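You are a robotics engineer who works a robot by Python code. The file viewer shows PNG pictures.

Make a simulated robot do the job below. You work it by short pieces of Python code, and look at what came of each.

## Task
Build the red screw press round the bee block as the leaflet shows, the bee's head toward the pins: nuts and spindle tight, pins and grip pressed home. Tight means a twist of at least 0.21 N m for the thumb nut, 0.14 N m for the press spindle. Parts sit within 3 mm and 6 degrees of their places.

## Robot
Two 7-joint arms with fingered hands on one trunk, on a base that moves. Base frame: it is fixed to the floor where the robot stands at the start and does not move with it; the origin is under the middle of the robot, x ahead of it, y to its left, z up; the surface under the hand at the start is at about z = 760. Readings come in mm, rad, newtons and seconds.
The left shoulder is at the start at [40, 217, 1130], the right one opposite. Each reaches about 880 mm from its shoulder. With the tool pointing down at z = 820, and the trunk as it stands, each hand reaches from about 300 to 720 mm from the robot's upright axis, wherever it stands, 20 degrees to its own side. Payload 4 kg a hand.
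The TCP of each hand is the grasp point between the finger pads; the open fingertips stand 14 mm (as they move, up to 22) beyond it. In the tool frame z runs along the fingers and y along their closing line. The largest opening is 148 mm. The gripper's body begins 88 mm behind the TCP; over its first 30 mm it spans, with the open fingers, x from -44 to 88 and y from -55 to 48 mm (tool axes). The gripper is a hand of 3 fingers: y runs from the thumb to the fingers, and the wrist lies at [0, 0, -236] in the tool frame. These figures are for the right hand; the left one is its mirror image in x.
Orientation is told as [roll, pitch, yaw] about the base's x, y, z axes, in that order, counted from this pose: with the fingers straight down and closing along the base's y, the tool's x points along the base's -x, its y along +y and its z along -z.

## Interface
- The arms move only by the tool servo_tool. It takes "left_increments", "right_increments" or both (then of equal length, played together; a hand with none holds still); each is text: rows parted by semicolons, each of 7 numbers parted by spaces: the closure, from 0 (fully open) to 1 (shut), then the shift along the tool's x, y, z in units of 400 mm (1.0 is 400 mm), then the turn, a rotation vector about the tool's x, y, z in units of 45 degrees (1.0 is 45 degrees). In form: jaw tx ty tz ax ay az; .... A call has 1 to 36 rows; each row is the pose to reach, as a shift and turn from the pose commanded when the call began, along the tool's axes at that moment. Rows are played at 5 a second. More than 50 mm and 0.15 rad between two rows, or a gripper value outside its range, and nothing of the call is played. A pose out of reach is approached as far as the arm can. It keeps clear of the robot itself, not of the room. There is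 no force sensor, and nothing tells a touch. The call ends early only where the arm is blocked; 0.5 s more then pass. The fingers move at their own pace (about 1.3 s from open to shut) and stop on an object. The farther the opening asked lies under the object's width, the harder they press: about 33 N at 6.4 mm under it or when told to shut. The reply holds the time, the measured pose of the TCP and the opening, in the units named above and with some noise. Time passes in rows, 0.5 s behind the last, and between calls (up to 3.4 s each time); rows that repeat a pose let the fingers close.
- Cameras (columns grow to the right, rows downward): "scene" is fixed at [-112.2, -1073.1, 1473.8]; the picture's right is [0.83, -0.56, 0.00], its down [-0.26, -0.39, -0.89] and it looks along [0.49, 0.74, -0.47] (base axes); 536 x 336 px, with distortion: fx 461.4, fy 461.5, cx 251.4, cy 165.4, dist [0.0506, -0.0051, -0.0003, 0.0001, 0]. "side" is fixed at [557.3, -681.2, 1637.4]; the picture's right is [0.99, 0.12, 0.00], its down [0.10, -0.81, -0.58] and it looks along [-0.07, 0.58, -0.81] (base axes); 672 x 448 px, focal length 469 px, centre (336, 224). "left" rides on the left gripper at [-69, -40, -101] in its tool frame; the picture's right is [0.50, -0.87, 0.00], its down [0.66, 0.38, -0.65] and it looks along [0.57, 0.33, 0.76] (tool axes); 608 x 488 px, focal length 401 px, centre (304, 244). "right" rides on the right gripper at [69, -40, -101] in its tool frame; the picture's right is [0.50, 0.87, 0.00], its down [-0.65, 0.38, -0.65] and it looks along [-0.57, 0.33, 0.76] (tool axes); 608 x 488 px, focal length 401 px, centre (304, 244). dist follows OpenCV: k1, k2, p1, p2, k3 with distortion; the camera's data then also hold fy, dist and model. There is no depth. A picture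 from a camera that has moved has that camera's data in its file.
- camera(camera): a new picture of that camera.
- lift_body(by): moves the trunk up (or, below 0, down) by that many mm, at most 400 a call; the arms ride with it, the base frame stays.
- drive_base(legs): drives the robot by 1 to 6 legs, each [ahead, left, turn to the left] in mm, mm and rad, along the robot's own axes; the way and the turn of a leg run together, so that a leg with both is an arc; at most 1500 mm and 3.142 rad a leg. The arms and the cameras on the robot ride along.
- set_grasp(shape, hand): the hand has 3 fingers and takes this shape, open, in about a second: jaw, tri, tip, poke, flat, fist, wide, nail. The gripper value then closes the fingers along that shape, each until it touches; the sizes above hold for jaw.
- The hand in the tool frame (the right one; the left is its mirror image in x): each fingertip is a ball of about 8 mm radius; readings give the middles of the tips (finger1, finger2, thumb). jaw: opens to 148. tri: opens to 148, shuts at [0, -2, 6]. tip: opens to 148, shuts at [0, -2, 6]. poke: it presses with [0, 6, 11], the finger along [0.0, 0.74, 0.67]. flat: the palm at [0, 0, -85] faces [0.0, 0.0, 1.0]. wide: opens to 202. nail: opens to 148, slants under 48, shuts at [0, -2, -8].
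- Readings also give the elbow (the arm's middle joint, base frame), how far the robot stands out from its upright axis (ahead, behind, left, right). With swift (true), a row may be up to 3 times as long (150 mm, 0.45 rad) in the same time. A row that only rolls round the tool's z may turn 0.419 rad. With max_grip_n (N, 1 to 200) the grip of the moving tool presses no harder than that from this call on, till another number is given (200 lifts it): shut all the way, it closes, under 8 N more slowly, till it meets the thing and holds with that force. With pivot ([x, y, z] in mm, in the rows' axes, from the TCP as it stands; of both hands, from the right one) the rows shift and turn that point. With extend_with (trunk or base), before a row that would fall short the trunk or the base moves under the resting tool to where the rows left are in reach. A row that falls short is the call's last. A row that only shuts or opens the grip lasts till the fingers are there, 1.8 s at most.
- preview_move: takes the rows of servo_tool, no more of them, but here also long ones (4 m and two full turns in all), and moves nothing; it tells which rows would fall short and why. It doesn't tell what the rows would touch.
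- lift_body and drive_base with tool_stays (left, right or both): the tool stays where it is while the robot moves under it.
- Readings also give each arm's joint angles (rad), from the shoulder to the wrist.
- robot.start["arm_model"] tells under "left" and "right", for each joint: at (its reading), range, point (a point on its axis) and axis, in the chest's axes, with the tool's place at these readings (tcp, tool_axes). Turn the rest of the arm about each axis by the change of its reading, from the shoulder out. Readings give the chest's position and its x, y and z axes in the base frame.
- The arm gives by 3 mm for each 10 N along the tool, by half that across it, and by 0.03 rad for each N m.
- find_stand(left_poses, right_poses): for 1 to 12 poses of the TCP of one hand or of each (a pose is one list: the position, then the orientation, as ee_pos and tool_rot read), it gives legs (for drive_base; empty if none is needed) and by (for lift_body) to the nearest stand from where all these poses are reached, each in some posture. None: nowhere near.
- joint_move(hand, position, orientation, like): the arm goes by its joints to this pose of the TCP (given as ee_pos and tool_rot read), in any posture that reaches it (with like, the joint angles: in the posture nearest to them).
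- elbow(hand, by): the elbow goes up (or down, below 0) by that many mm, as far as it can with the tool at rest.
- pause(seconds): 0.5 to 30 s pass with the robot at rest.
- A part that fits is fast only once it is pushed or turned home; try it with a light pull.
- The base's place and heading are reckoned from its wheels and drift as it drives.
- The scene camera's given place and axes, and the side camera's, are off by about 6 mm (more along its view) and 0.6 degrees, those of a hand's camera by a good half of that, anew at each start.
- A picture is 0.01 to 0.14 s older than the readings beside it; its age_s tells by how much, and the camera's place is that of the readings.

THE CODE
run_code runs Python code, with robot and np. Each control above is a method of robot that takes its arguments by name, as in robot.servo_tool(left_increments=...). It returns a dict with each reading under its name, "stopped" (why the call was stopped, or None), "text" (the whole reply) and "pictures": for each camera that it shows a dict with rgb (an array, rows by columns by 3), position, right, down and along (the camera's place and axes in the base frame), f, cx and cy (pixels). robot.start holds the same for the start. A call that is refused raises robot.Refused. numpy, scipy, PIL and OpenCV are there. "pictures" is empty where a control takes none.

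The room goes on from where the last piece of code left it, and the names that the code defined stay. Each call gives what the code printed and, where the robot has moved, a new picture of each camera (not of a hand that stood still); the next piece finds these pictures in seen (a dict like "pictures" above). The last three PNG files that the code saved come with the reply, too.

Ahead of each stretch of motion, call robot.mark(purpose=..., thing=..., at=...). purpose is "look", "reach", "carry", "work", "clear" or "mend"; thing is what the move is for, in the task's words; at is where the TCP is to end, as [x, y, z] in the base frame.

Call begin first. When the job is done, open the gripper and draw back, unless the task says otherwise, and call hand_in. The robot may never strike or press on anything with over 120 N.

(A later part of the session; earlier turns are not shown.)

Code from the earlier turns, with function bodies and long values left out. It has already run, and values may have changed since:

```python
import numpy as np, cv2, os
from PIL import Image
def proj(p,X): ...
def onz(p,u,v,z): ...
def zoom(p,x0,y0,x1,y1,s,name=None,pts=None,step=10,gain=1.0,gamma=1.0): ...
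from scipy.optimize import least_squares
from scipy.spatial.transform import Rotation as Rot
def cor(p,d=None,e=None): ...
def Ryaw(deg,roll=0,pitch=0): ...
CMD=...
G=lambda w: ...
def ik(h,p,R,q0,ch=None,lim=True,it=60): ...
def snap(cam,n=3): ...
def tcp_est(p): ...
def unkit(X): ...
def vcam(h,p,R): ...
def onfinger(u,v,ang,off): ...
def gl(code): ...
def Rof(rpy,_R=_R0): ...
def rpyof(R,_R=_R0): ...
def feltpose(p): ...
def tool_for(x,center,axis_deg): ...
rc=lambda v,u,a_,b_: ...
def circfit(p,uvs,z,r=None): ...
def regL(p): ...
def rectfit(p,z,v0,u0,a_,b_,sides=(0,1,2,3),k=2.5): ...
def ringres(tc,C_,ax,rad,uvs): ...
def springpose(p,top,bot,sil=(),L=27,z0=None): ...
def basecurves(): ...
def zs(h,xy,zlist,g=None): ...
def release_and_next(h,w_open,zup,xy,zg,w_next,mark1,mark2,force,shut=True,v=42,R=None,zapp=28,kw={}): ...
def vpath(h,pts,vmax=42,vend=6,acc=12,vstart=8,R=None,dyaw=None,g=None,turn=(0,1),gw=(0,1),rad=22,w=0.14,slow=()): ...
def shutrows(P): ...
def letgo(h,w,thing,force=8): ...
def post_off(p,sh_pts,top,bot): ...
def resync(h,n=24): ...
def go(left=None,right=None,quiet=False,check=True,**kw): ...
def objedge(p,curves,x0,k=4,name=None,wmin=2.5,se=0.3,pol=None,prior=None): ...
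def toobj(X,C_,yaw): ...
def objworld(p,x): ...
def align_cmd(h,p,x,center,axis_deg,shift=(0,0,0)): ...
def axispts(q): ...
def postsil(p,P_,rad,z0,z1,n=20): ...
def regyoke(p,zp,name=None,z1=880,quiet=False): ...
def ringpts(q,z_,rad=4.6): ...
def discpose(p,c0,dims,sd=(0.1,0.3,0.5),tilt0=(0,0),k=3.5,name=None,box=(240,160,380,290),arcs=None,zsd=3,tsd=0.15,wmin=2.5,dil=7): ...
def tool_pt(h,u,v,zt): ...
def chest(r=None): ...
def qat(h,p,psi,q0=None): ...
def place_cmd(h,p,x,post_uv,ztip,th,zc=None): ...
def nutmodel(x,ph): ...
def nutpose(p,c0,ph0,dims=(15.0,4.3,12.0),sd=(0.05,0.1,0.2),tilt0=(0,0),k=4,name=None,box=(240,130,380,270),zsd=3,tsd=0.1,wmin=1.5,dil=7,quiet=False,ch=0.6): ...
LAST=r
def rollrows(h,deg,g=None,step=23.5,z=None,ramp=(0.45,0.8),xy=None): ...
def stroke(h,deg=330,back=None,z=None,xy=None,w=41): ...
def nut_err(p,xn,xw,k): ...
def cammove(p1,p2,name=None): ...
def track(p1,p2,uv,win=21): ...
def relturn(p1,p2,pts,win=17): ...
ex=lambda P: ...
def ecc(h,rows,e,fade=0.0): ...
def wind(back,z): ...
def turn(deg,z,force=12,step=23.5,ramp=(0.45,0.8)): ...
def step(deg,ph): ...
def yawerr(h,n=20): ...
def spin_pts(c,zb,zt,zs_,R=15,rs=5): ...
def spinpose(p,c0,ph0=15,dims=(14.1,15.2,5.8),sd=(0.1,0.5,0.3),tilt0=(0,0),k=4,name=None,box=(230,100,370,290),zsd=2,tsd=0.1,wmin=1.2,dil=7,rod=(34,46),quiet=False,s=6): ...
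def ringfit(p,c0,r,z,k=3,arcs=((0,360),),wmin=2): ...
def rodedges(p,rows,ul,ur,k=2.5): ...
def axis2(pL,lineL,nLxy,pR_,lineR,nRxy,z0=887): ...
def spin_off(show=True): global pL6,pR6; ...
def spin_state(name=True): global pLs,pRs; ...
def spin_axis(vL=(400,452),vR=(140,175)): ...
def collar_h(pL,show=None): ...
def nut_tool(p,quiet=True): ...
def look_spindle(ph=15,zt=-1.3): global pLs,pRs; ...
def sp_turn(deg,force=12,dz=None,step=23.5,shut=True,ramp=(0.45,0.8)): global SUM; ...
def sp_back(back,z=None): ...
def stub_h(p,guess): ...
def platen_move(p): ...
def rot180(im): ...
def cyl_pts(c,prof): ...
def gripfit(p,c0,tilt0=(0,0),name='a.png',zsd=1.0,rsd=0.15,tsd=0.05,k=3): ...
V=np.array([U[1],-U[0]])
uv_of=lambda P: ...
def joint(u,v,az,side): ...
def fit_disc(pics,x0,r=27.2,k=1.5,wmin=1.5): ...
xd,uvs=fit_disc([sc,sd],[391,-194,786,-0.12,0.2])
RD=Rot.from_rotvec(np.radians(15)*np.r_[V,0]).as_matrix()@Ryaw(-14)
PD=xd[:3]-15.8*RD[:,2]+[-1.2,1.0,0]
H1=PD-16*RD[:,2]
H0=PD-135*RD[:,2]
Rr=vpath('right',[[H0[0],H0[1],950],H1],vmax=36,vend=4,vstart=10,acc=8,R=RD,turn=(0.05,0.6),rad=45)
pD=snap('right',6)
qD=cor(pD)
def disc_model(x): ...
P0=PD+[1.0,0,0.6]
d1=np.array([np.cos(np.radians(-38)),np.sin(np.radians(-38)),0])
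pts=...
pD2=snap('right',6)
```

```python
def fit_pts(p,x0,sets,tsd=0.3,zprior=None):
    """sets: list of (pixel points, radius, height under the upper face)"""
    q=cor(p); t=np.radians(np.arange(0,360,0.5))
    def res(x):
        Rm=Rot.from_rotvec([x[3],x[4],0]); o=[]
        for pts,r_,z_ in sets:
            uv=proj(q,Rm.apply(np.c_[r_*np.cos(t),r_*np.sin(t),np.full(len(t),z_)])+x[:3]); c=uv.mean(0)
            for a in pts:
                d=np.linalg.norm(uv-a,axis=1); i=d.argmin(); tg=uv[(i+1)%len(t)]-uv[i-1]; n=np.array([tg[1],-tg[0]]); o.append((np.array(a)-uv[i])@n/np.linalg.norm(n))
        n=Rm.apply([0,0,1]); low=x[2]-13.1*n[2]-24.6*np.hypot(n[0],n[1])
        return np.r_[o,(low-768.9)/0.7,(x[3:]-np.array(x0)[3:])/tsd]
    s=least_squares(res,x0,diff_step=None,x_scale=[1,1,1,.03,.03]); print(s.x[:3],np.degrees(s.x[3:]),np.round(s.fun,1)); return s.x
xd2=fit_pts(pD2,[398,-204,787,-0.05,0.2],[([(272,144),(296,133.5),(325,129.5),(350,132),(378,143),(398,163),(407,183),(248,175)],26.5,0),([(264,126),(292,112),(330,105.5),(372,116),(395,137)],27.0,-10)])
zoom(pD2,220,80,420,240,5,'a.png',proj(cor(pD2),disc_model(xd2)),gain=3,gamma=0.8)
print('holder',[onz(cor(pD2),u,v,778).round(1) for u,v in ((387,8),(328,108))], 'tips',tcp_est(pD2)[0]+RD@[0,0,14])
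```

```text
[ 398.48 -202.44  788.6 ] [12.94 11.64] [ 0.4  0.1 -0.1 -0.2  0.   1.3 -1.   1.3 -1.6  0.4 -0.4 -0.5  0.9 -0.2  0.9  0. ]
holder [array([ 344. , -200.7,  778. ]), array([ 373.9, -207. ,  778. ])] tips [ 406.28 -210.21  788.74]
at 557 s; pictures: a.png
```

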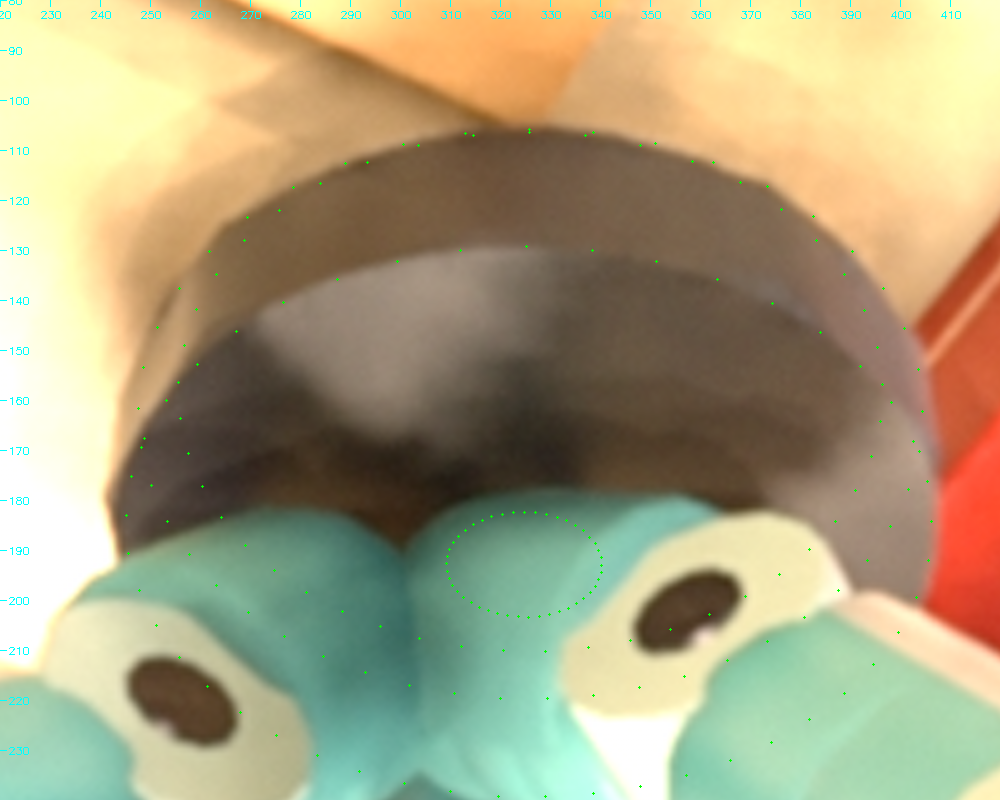

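```python
P0=CMD['right']['p']; d1=np.array([np.cos(np.radians(3)),np.sin(np.radians(3)),0])
r=go(right=[(P0+d1*s+[0,0,dz],RD,1.0) for s,dz in ((2,0.3),(4.5,0.3),(7,0),(9.5,-0.3),(12,-0.6))])
pD3=snap('right',6); zoom(pD3,220,80,420,240,5,'a.png',gain=3,gamma=0.8); print(tcp_est(pD3)[0],tcp_est(pD3)[0]-CMD['right']['p'])
```

```text
right pos [ 415.9 -212.8  803. ] err [-0.98 -0.48  6.11] yaw -13.8 rot err mrad [4.08 7.33 4.22] width 0.0 tips [[4.7, 4.7, 7.3], [-6.1, 5.0, 6.6], [-0.4, -5.5, 4.9]] q [0.911, 0.942, -1.077, 2.098, -2.377, 1.742, 2.314]
[ 416.73 -212.96  802.06] [-0.15 -0.64  5.17]
at 558 s; pictures: scene, right, side, a.png
```

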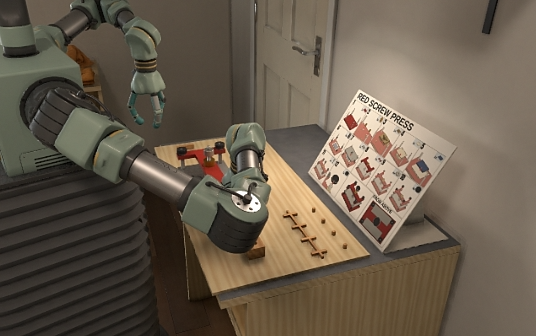

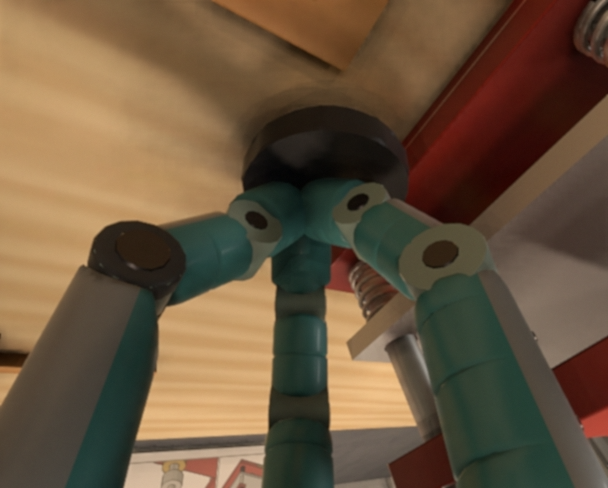

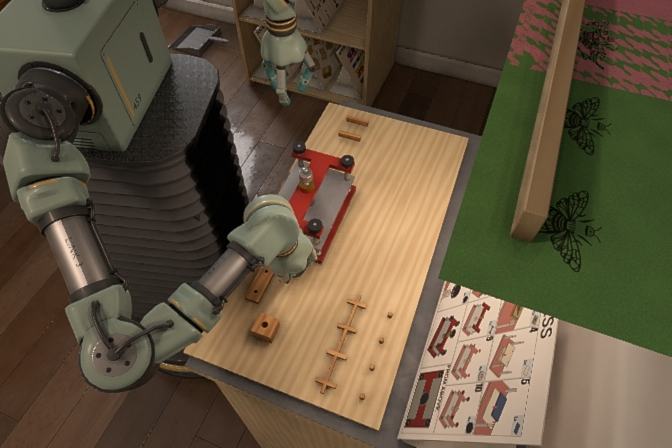

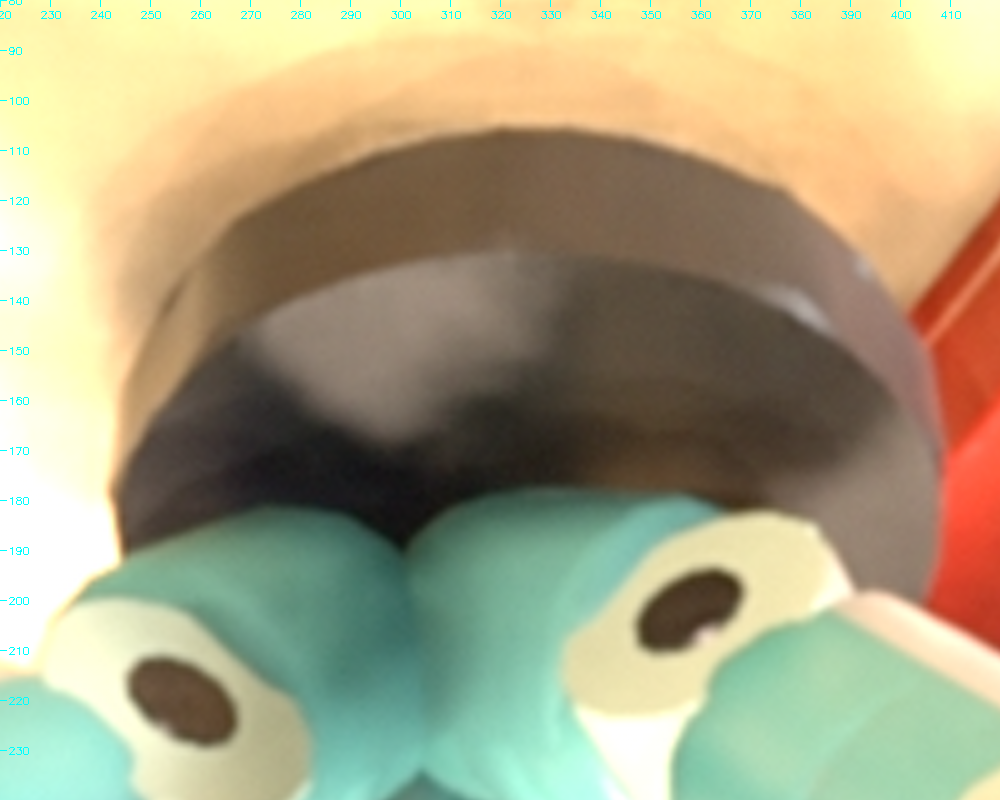

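```python
S3=[([(272,145),(296,134),(325,130),(350,132),(378,143),(398,162),(408,183),(248,173)],26.5,0),([(268,124),(292,112),(330,105.3),(376,117),(397,138)],27.0,-10)]
a=fit_pts(pD3,[410,-203,782,0,0],S3,tsd=0.003); b=fit_pts(pD3,[410,-203,782,0,0],S3,tsd=0.3)
sd=snap('side',8); sc=snap('scene',8)
Image.fromarray(np.hstack([zoom(pD3,220,80,420,240,4,None,proj(cor(pD3),disc_model(a)),gain=3,gamma=0.8),zoom(pD3,220,80,420,240,4,None,proj(cor(pD3),disc_model(b)),gain=3,gamma=0.8)])).save('a.png')
print(uv_of(a),uv_of(b))
```

```text
[ 410.47 -201.39  788.61] [0.63 0.5 ] [-4.2 -0.8  4.1  6.8  7.3  1.2 -8.4 -4.9 -3.6 -1.7 -0.2 -3.4 -8.8  9.   3.7  2.9]
[ 409.43 -201.66  788.88] [12.83 12.37] [ 0.7  0.  -0.  -0.5  0.2  1.5 -0.9  0.4 -0.7  0.3 -0.5 -1.   0.8 -0.   0.7  0.7]
(np.float64(-135.71628716497986), np.float64(26.124696526851668)) (np.float64(-136.2236326771391), np.float64(25.173842940147637))
at 558 s; pictures: a.png
```

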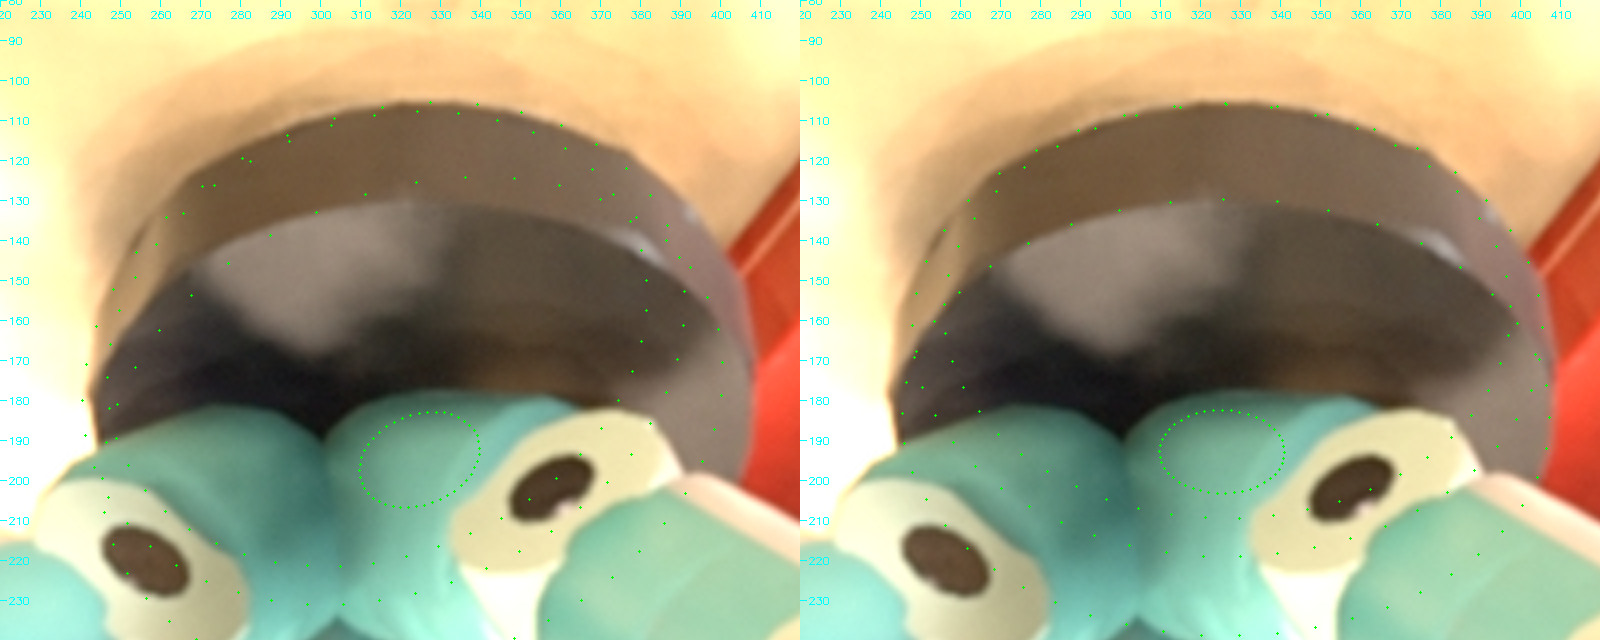

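```python
P0=CMD['right']['p']
Rr=vpath('right',[P0+[8,-26,0.6]],vmax=6,vend=4,vstart=3,acc=1.5)
r=go(right=Rr)
pD4=snap('right',6); zoom(pD4,220,80,420,240,5,'a.png',gain=3,gamma=0.8); print(len(Rr),tcp_est(pD4)[0],tcp_est(pD4)[0]-CMD['right']['p'])
```

```text
right pos [ 425.6 -236.6  801. ] err [0.72 1.72 3.51] yaw -13.6 rot err mrad [6.27 3.71 6.21] width 0.0 tips [[4.7, 4.7, 7.3], [-6.1, 5.0, 6.6], [-0.4, -5.5, 4.9]] q [0.902, 0.988, -1.056, 2.051, -2.33, 1.709, 2.238]
6 [ 425.47 -238.27  802.  ] [0.59 0.05 4.51]
at 560 s; pictures: scene, right, side, a.png
```

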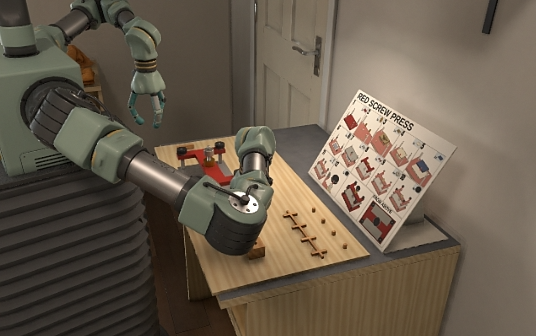

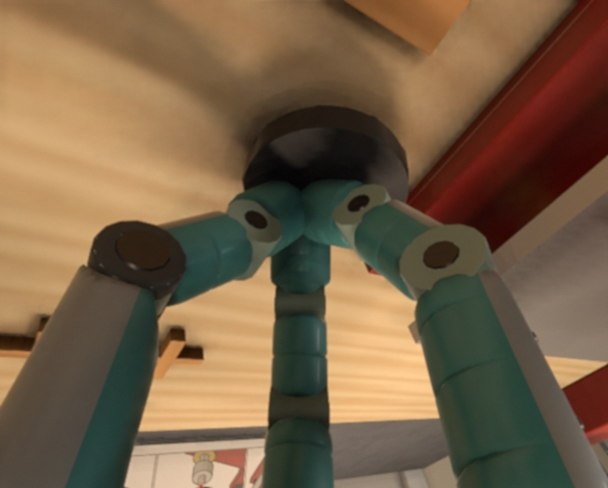

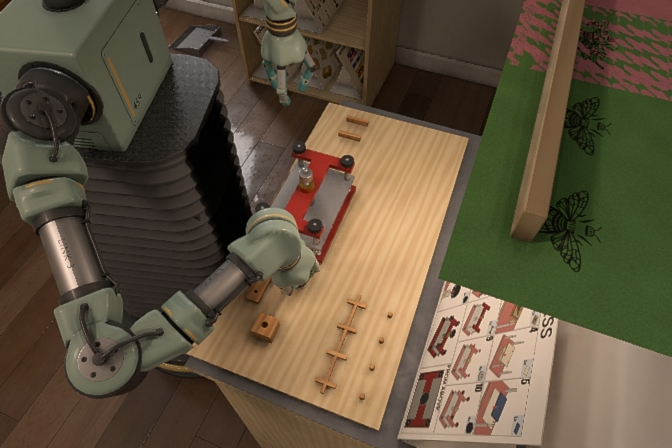

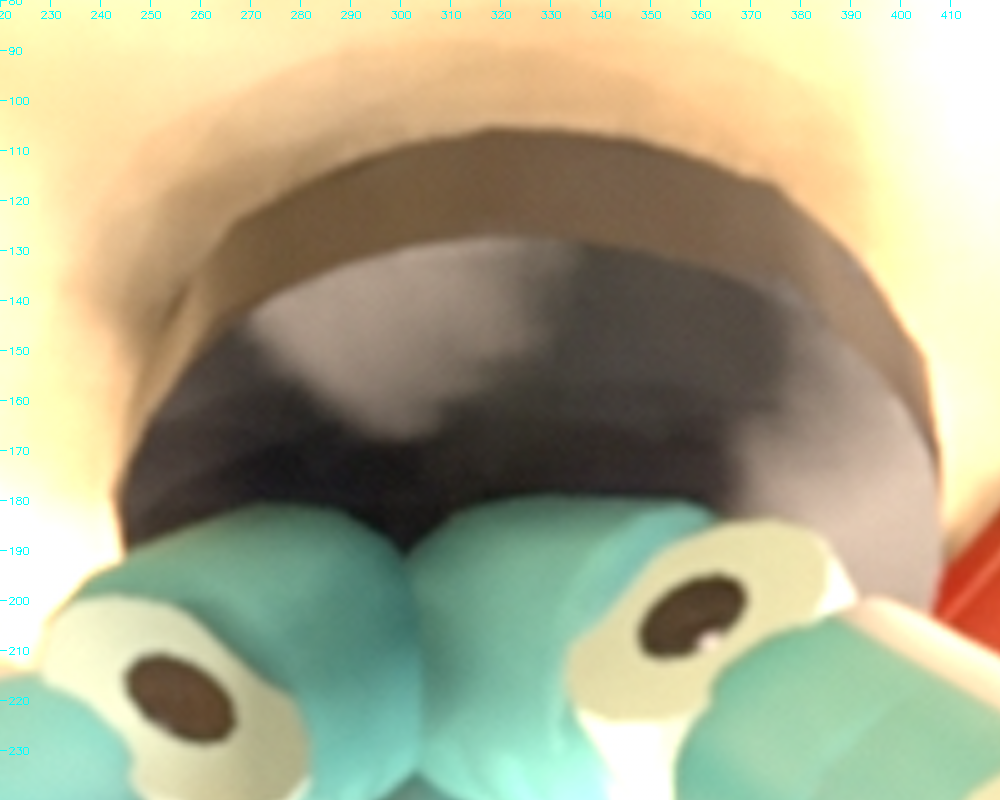

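```python
P0=CMD['right']['p']
r=go(right=vpath('right',[P0+[10,-28,1.0]],vmax=7,vend=3,vstart=3,acc=2))
pD5=snap('right',6); print(tcp_est(pD5)[0]-CMD['right']['p'])
RX=lambda d:Rot.from_euler('x',d,degrees=True).as_matrix()
RNG=np.array(robot.start['arm_model']['right']['range']); RNGL=np.array(robot.start['arm_model']['left']['range'])
def follow(h,poses,n=10):
    q=np.array(LAST[h+'_joint angles'],float); p0,R0_=CMD[h]['p'],CMD[h]['R']; rg=RNG if h=='right' else RNGL; worst=9; Q=[]
    for p1,rv in poses:
        for s in np.linspace(0,1,n+1)[1:]:
            q,e=ik(h,p0+(np.array(p1)-p0)*s,Rot.from_rotvec(np.radians(rv)*s).as_matrix()@R0_,q,ch=chest(),lim=False); worst=min(worst,np.min(np.minimum(q-rg[:,0],rg[:,1]-q)))
        p0=np.array(p1,float); R0_=Rot.from_rotvec(np.radians(rv)).as_matrix()@R0_; Q.append(q.copy())
    return Q,worst
HP=np.array([440,-40,1020.])
for psi in (-14,20,50,80,110,140,170,200,230):
    Q,w=follow('right',[([425,-255,830],-15*np.r_[V,0]),([425,-255,790],[0,0,psi+14]),([425,-255,900],[0,0,0]),(HP,[90,0,0])]); print('R',psi,Q[1].round(2),Q[3].round(2),round(w,2))
for psi in (160,130,100,70,40,10,-20,-50,-80):
    Q,w=follow('left',[([380,150,1000],[0,0,psi-119.4]),(HP,[-90,0,0]),([417,-62,940],[90,0,0])]); print('L',psi,Q[1].round(2),Q[2].round(2),round(w,2))
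```

```text
right pos [ 435.6 -264.5  801.4] err [0.72 1.82 2.91] yaw -13.8 rot err mrad [6.51 4.67 4.21] width 0.0 tips [[4.7, 4.7, 7.3], [-6.1, 5.0, 6.6], [-0.4, -5.5, 4.9]] q [0.901, 1.03, -1.04, 1.984, -2.279, 1.686, 2.147]
[1.64 0.42 3.04]
R -14 [ 1.06  0.89 -1.27  2.   -2.54  1.96  2.23] [ 0.53  0.51 -0.33  1.92 -1.53  1.33  2.15] 0.32
R 20 [ 1.14  0.91 -1.38  2.   -2.46  1.87  1.7 ] [ 0.59  0.63 -0.49  1.92 -1.35  1.14  1.53] 0.37
R 50 [ 1.22  0.91 -1.48  2.   -2.4   1.79  1.23] [ 0.65  0.71 -0.62  1.92 -1.21  1.02  0.96] 0.37
R 80 [ 1.29  0.91 -1.58  2.   -2.35  1.72  0.75] [ 0.72  0.77 -0.74  1.92 -1.08  0.93  0.38] 0.37
R 110 [ 1.36  0.91 -1.67  2.   -2.3   1.65  0.27] [ 0.78  0.81 -0.85  1.92 -0.97  0.87 -0.2 ] 0.37
R 140 [ 1.42  0.91 -1.76  2.   -2.26  1.59 -0.21] [ 0.84  0.84 -0.94  1.92 -0.87  0.82 -0.79] 0.37
R 170 [ 1.48  0.9  -1.85  2.   -2.21  1.52 -0.7 ] [ 0.89  0.86 -1.02  1.92 -0.78  0.78 -1.37] 0.37
R 200 [ 1.54  0.88 -1.93  2.   -2.17  1.46 -1.19] [ 0.94  0.88 -1.09  1.92 -0.7   0.76 -1.95] 0.37
R 230 [ 1.6   0.87 -2.01  2.   -2.13  1.4  -1.68] [ 0.98  0.89 -1.15  1.92 -0.63  0.74 -2.52] 0.37
L 160 [ 0.89  0.66 -1.01  1.94 -1.07  0.65  1.57] [ 1.94  0.03 -1.91  1.71 -1.64  1.44  2.36] 0.19
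L 130 [ 0.91  0.67 -1.04  1.94 -1.03  0.63  1.02] [ 1.97  0.02 -1.95  1.71 -1.59  1.39  1.84] 0.19
L 100 [ 0.93  0.68 -1.07  1.94 -1.    0.61  0.47] [ 2.    0.01 -1.99  1.71 -1.53  1.34  1.32] 0.19
L 70 [ 0.94  0.68 -1.09  1.94 -0.97  0.6  -0.07] [ 2.03 -0.   -2.03  1.71 -1.49  1.29  0.79] 0.19
L 40 [ 0.96  0.69 -1.11  1.94 -0.94  0.59 -0.61] [ 2.06 -0.02 -2.06  1.71 -1.44  1.26  0.26] 0.19
L 10 [ 0.97  0.69 -1.13  1.94 -0.92  0.58 -1.15] [ 2.08 -0.03 -2.09  1.71 -1.4   1.22 -0.27] 0.19
L -20 [ 0.98  0.7  -1.14  1.94 -0.89  0.57 -1.68] [ 2.1  -0.04 -2.11  1.71 -1.36  1.19 -0.8 ] 0.19
L -50 [ 0.98  0.7  -1.15  1.94 -0.88  0.56 -2.22] [ 2.11 -0.05 -2.13  1.71 -1.33  1.16 -1.33] 0.19
L -80 [ 0.99  0.7  -1.16  1.94 -0.86  0.56 -2.75] [ 2.13 -0.06 -2.15  1.71 -1.3   1.14 -1.86] 0.19
at 561 s; pictures: scene, right, side
```

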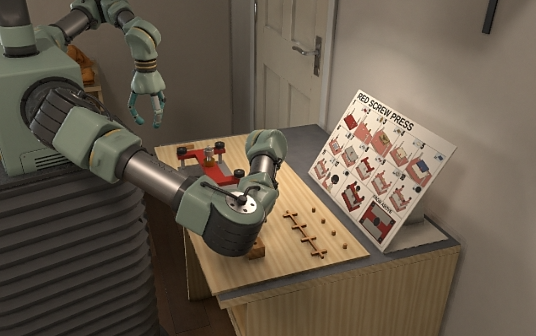

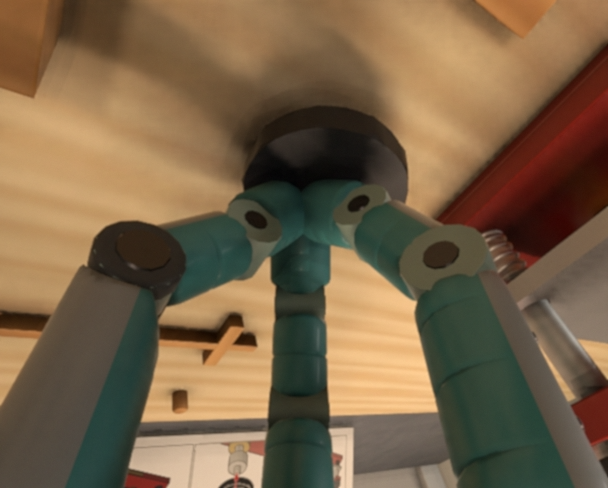

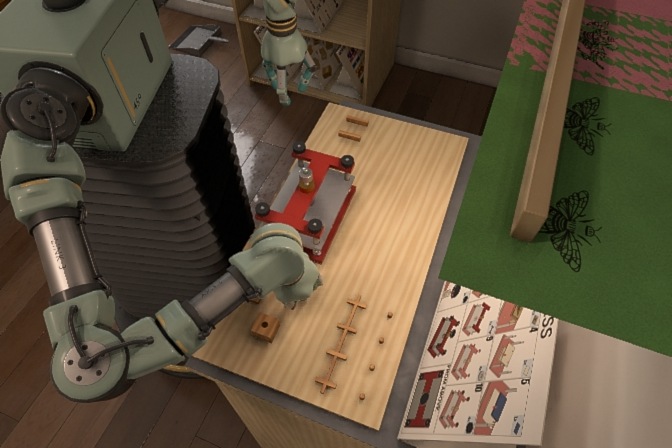

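```python
P0=CMD['right']['p']
A=[(P0+[0,0,dz],RD,1.0) for dz in (2.5,5,8)]
c0=dict(CMD['right']); CMD['right']=dict(p=A[-1][0],R=RD,g=1.0)
B=vpath('right',[[432,-262,825],[424.5,-251,822]],vmax=7,vend=3,vstart=5,acc=3,R=Ryaw(-14),g=G(74),turn=(0.1,1),gw=(0.25,0.8),rad=8); CMD['right']=c0
print(len(B))
robot.mark(purpose='mend',thing='grip',at=[425,-251,785])
r=go(right=A+B,max_grip_n=10)
pE=snap('right',8); zoom(pE,200,60,400,260,5,'a.png',gain=2.2,gamma=0.8); print(tcp_est(pE)[0]-CMD['right']['p'])
```

```text
5
right pos [ 424.7 -252.2  822.3] err [ 0.2 -1.2  0.3] yaw -13.9 rot err mrad [-5.09 -3.89  1.34] width 72.2 tips [[37.8, 22.1, 6.5], [-37.6, 21.9, 6.0], [0.2, -45.0, 5.5]] q [1.134, 0.902, -1.255, 2.061, -2.513, 2.044, 2.232]
[ 0.91 -2.91  0.05]
at 564 s; pictures: scene, right, side, a.png
```

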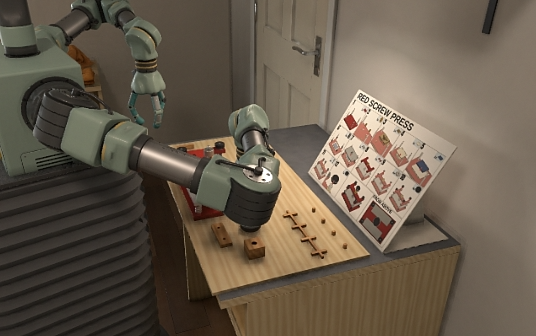

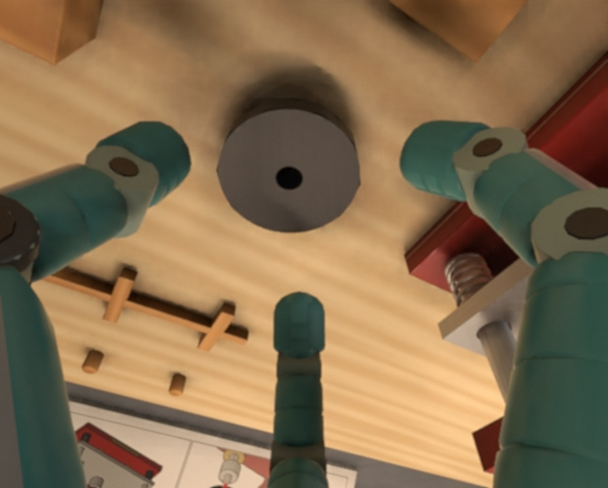

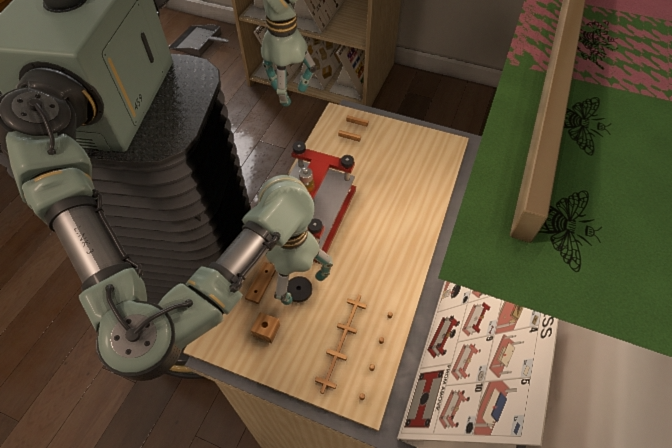

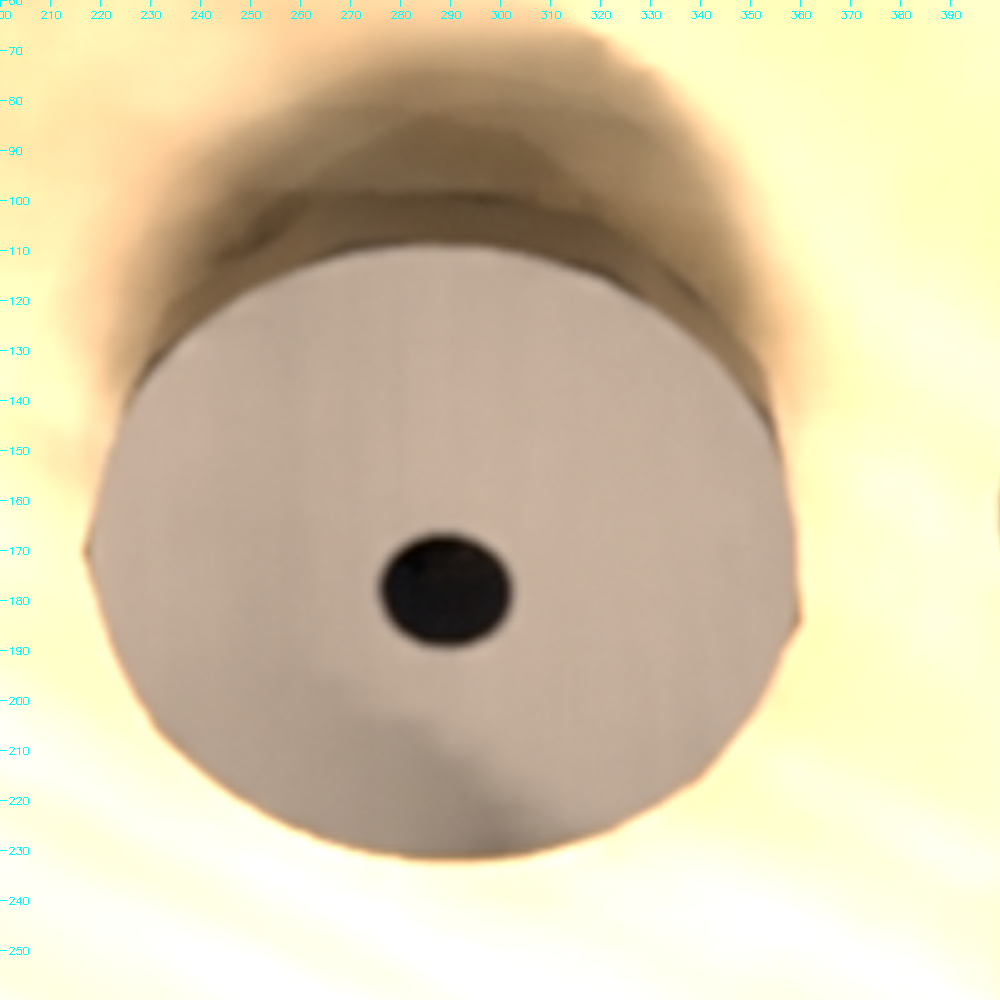

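```python
qE=cor(pE); sd=snap('side',10); sc=snap('scene',10)
for z in (780,782,784,786,788):
    c0=onz(qE,289,177.8,z)[:2]; a,_=ringfit(pE,c0,5,z,k=2); b,uvb=ringfit(pE,c0,26.5,z,k=3)
    print(z,onz(qE,289,177.8,z),onz(cor(sd),299.7,288,z))
a=zoom(sd,280,270,320,308,16,None,proj(cor(sd),np.array([onz(qE,289,177.8,z) for z in (778,782,786,790)])),gain=1.8,gamma=0.8); b=zoom(sc,230,210,270,248,16,None,proj(cor(sc),cyl_pts(onz(qE,289,177.8,782),[(24.6,768.9),(27,772),(27,782)])),gain=1.8,gamma=0.8)
Image.fromarray(np.hstack([a,b])).save('a.png')
c=onz(qE,289,177.8,782); P=np.array([onz(qE,u,v,781.3) for u,v in ((217,170),(360.5,184))]+[onz(qE,u,v,772) for u,v in ((262,99),(316,101),(350,130))])-c; print(np.linalg.norm(P[:,:2],axis=1),np.degrees(np.arctan2(P[:,1],P[:,0]))%36)
```

```text
ring [ 431.32 -255.96    5.28] n 72 res 0.0
ring [ 431.03 -256.14   26.5 ] n 0 res nan
780 [ 431.03 -256.14  780.  ] [ 428.07 -252.95  780.  ]
ring [ 430.12 -256.21    5.2 ] n 72 res 0.01
ring [ 429.95 -256.25   27.93] n 69 res 0.09
782 [ 429.83 -256.39  782.  ] [ 428.37 -253.96  782.  ]
ring [ 428.91 -256.47    5.13] n 72 res 0.01
ring [ 428.75 -256.51   27.52] n 68 res 0.12
784 [ 428.63 -256.64  784.  ] [ 428.67 -254.97  784.  ]
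ring [ 427.71 -256.72    5.05] n 72 res 0.0
ring [ 427.54 -256.77   27.11] n 68 res 0.1
786 [ 427.43 -256.9   786.  ] [ 428.97 -255.98  786.  ]
ring [ 426.51 -256.98    4.98] n 72 res 0.0
ring [ 426.35 -257.02   26.71] n 69 res 0.12
788 [ 426.24 -257.15  788.  ] [ 429.27 -256.98  788.  ]
[28.32 28.83 29.17 28.74 28.37] [27.83 27.54 35.3  30.95 31.  ]
at 564 s; pictures: a.png
```

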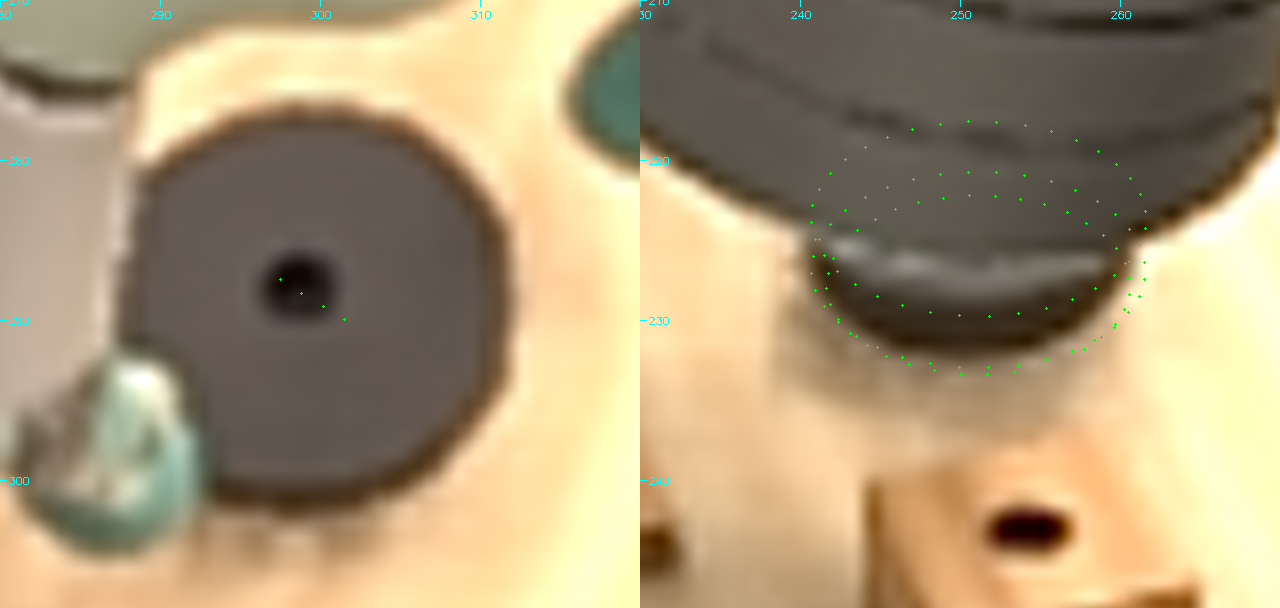

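```python
GC=np.array([426.4,-254.9])
Rr=vpath('right',[[*GC,805],[*GC,786.2]],vmax=11,vend=2,vstart=7,acc=3,dyaw=7.5,g=G(66),turn=(0,0.5),rad=6)
robot.mark(purpose='mend',thing='grip',at=[426,-255,786])
r=go(right=shutrows(Rr),max_grip_n=10)
pE2=snap('right',6); print(tcp_est(pE2)[0]-CMD['right']['p'])
def underfit(p,c0,name='a.png',tsd=0.08,k=3,zsd=2):
    return discpose(p,c0,(27.1,5.05,10.0),sd=(0.05,0.03,0.1),k=k,name=name,box=(200,130,400,310),arcs=[(0,0,-180,180),(1,0,-180,180)],zsd=zsd,tsd=tsd,wmin=1.0)
im=np.asarray(pE2['rgb']).mean(2); W=im[190:270,265:335]; m=W<W.min()+8; vv,uu=np.nonzero(m); hc=(uu.mean()+265.5,vv.mean()+190.5); print(hc)
u0=underfit(pE2,tool_pt('right',*hc,0.5))
```

```text
right pos [ 426.6 -254.8  786.6] err [0.2 0.1 0.4] yaw -6.6 rot err mrad [-1.99  0.23 -1.55] width 50.1 tips [[29.7, 16.4, 6.0], [-27.9, 17.2, 6.1], [-0.5, -30.5, 4.6]] q [1.073, 0.897, -1.292, 2.014, -2.531, 1.944, 2.124]
[ 0.9  -1.01 -0.66]
(np.float64(300.2110694183865), np.float64(236.50938086303938))
top centre [ 0.86  0.81 -1.14] tilt deg [0.23 0.4 ] dims [27.09  5.09 10.  ] sd [0.17 0.1  0.24 0.19 0.22 0.05 0.02 0.1 ] [(0, 64, 0.27), (1, 45, 0.15)]
at 566 s; pictures: scene, right, side, a.png
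```

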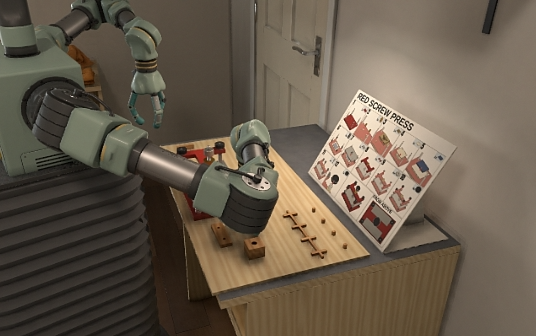

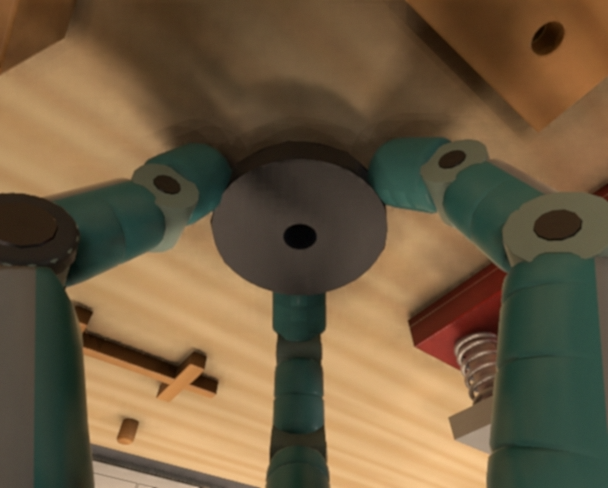

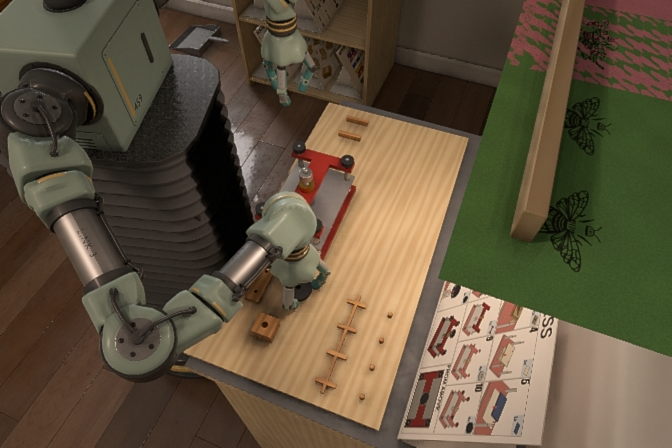

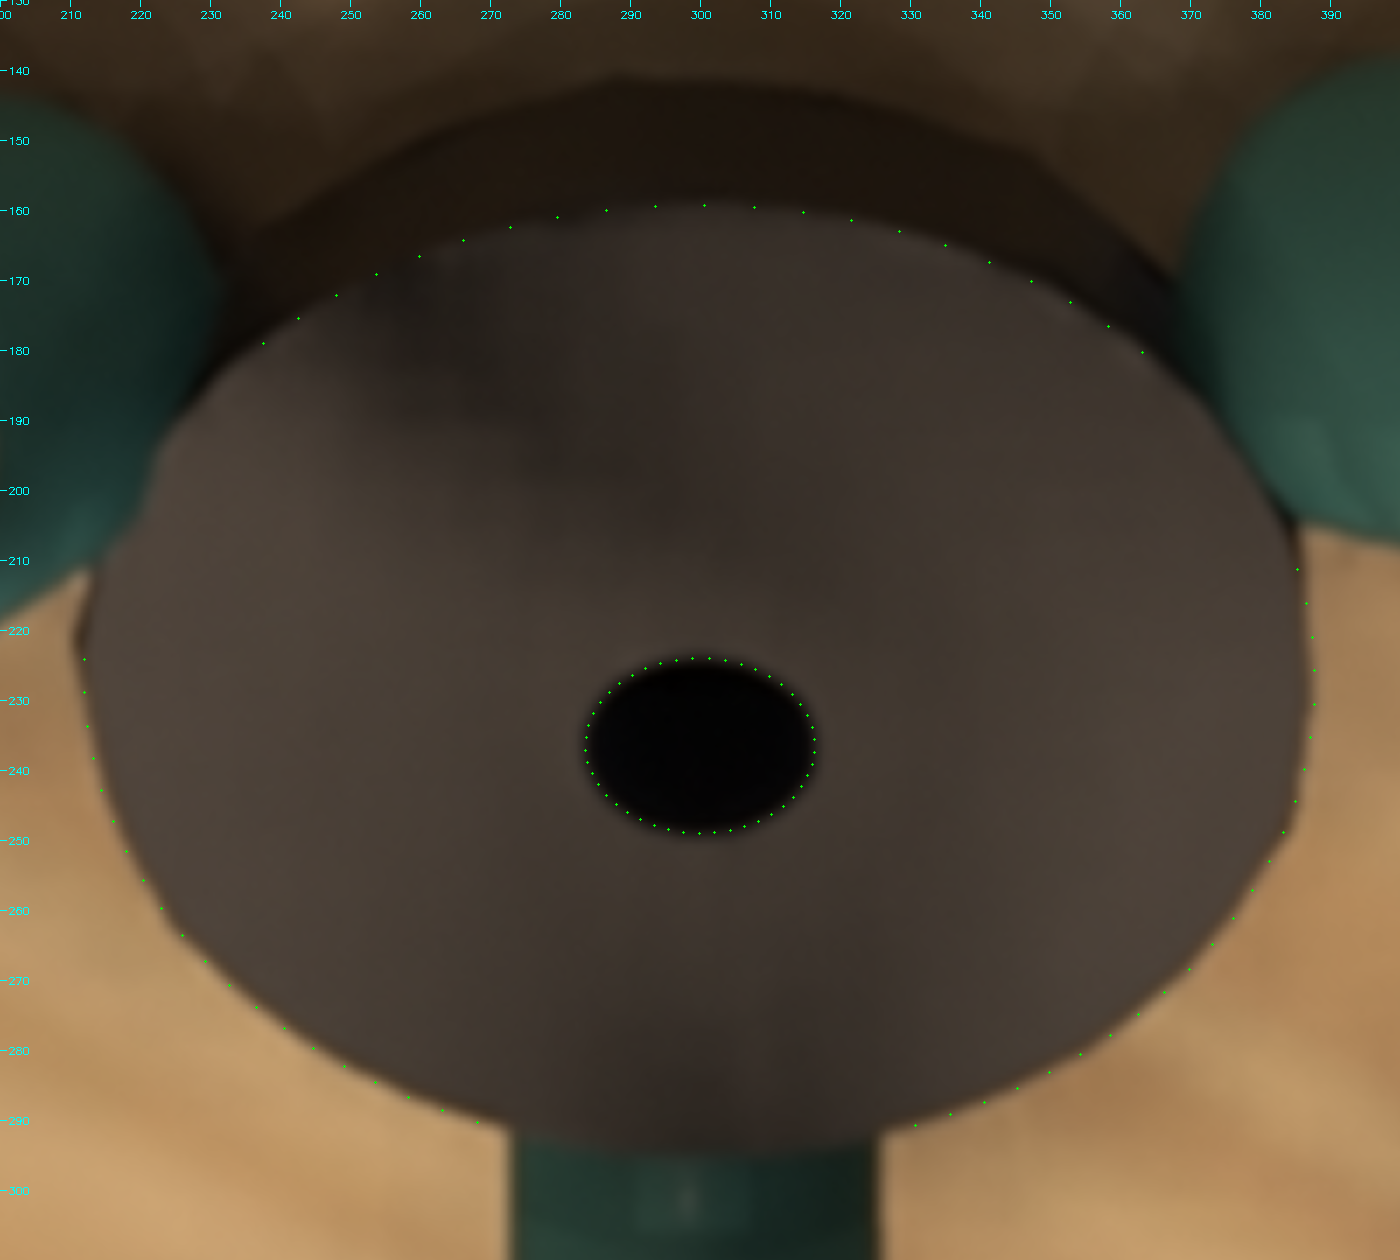

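```python
robot.mark(purpose='mend',thing='grip',at=[440,-60,1020])
r=go(right=zs('right',GC,[788.5,792,797,802,806]))
pE3=snap('right',6); u1=underfit(pE3,u0[:3],name=None); t0=LAST['clock']
robot.pause(seconds=1.5)
pE4=snap('right',6); u2=underfit(pE4,u1[:3],name='a.png'); print(u2[:5]-u1[:5])
```

```text
right pos [ 426.4 -254.7  805.8] err [ 0.   0.2 -0.2] yaw -6.6 rot err mrad [-1.99  0.23 -1.55] width 50.4 tips [[29.7, 16.4, 6.0], [-27.9, 17.2, 6.1], [-0.5, -30.5, 4.6]] q [1.114, 0.906, -1.283, 2.037, -2.512, 1.986, 2.115]
top centre [ 0.91  0.82 -1.25] tilt deg [0.39 0.4 ] dims [27.08  5.08 10.  ] sd [0.18 0.1  0.24 0.19 0.22 0.05 0.02 0.1 ] [(0, 65, 0.27), (1, 45, 0.17)]
top centre [ 0.8   0.96 -1.26] tilt deg [0.51 0.35] dims [27.08  5.08 10.  ] sd [0.17 0.1  0.24 0.19 0.22 0.05 0.02 0.1 ] [(0, 66, 0.26), (1, 45, 0.16)]
[-0.1   0.14 -0.01  0.   -0.  ]
at 569 s; pictures: scene, right, side, a.png
```

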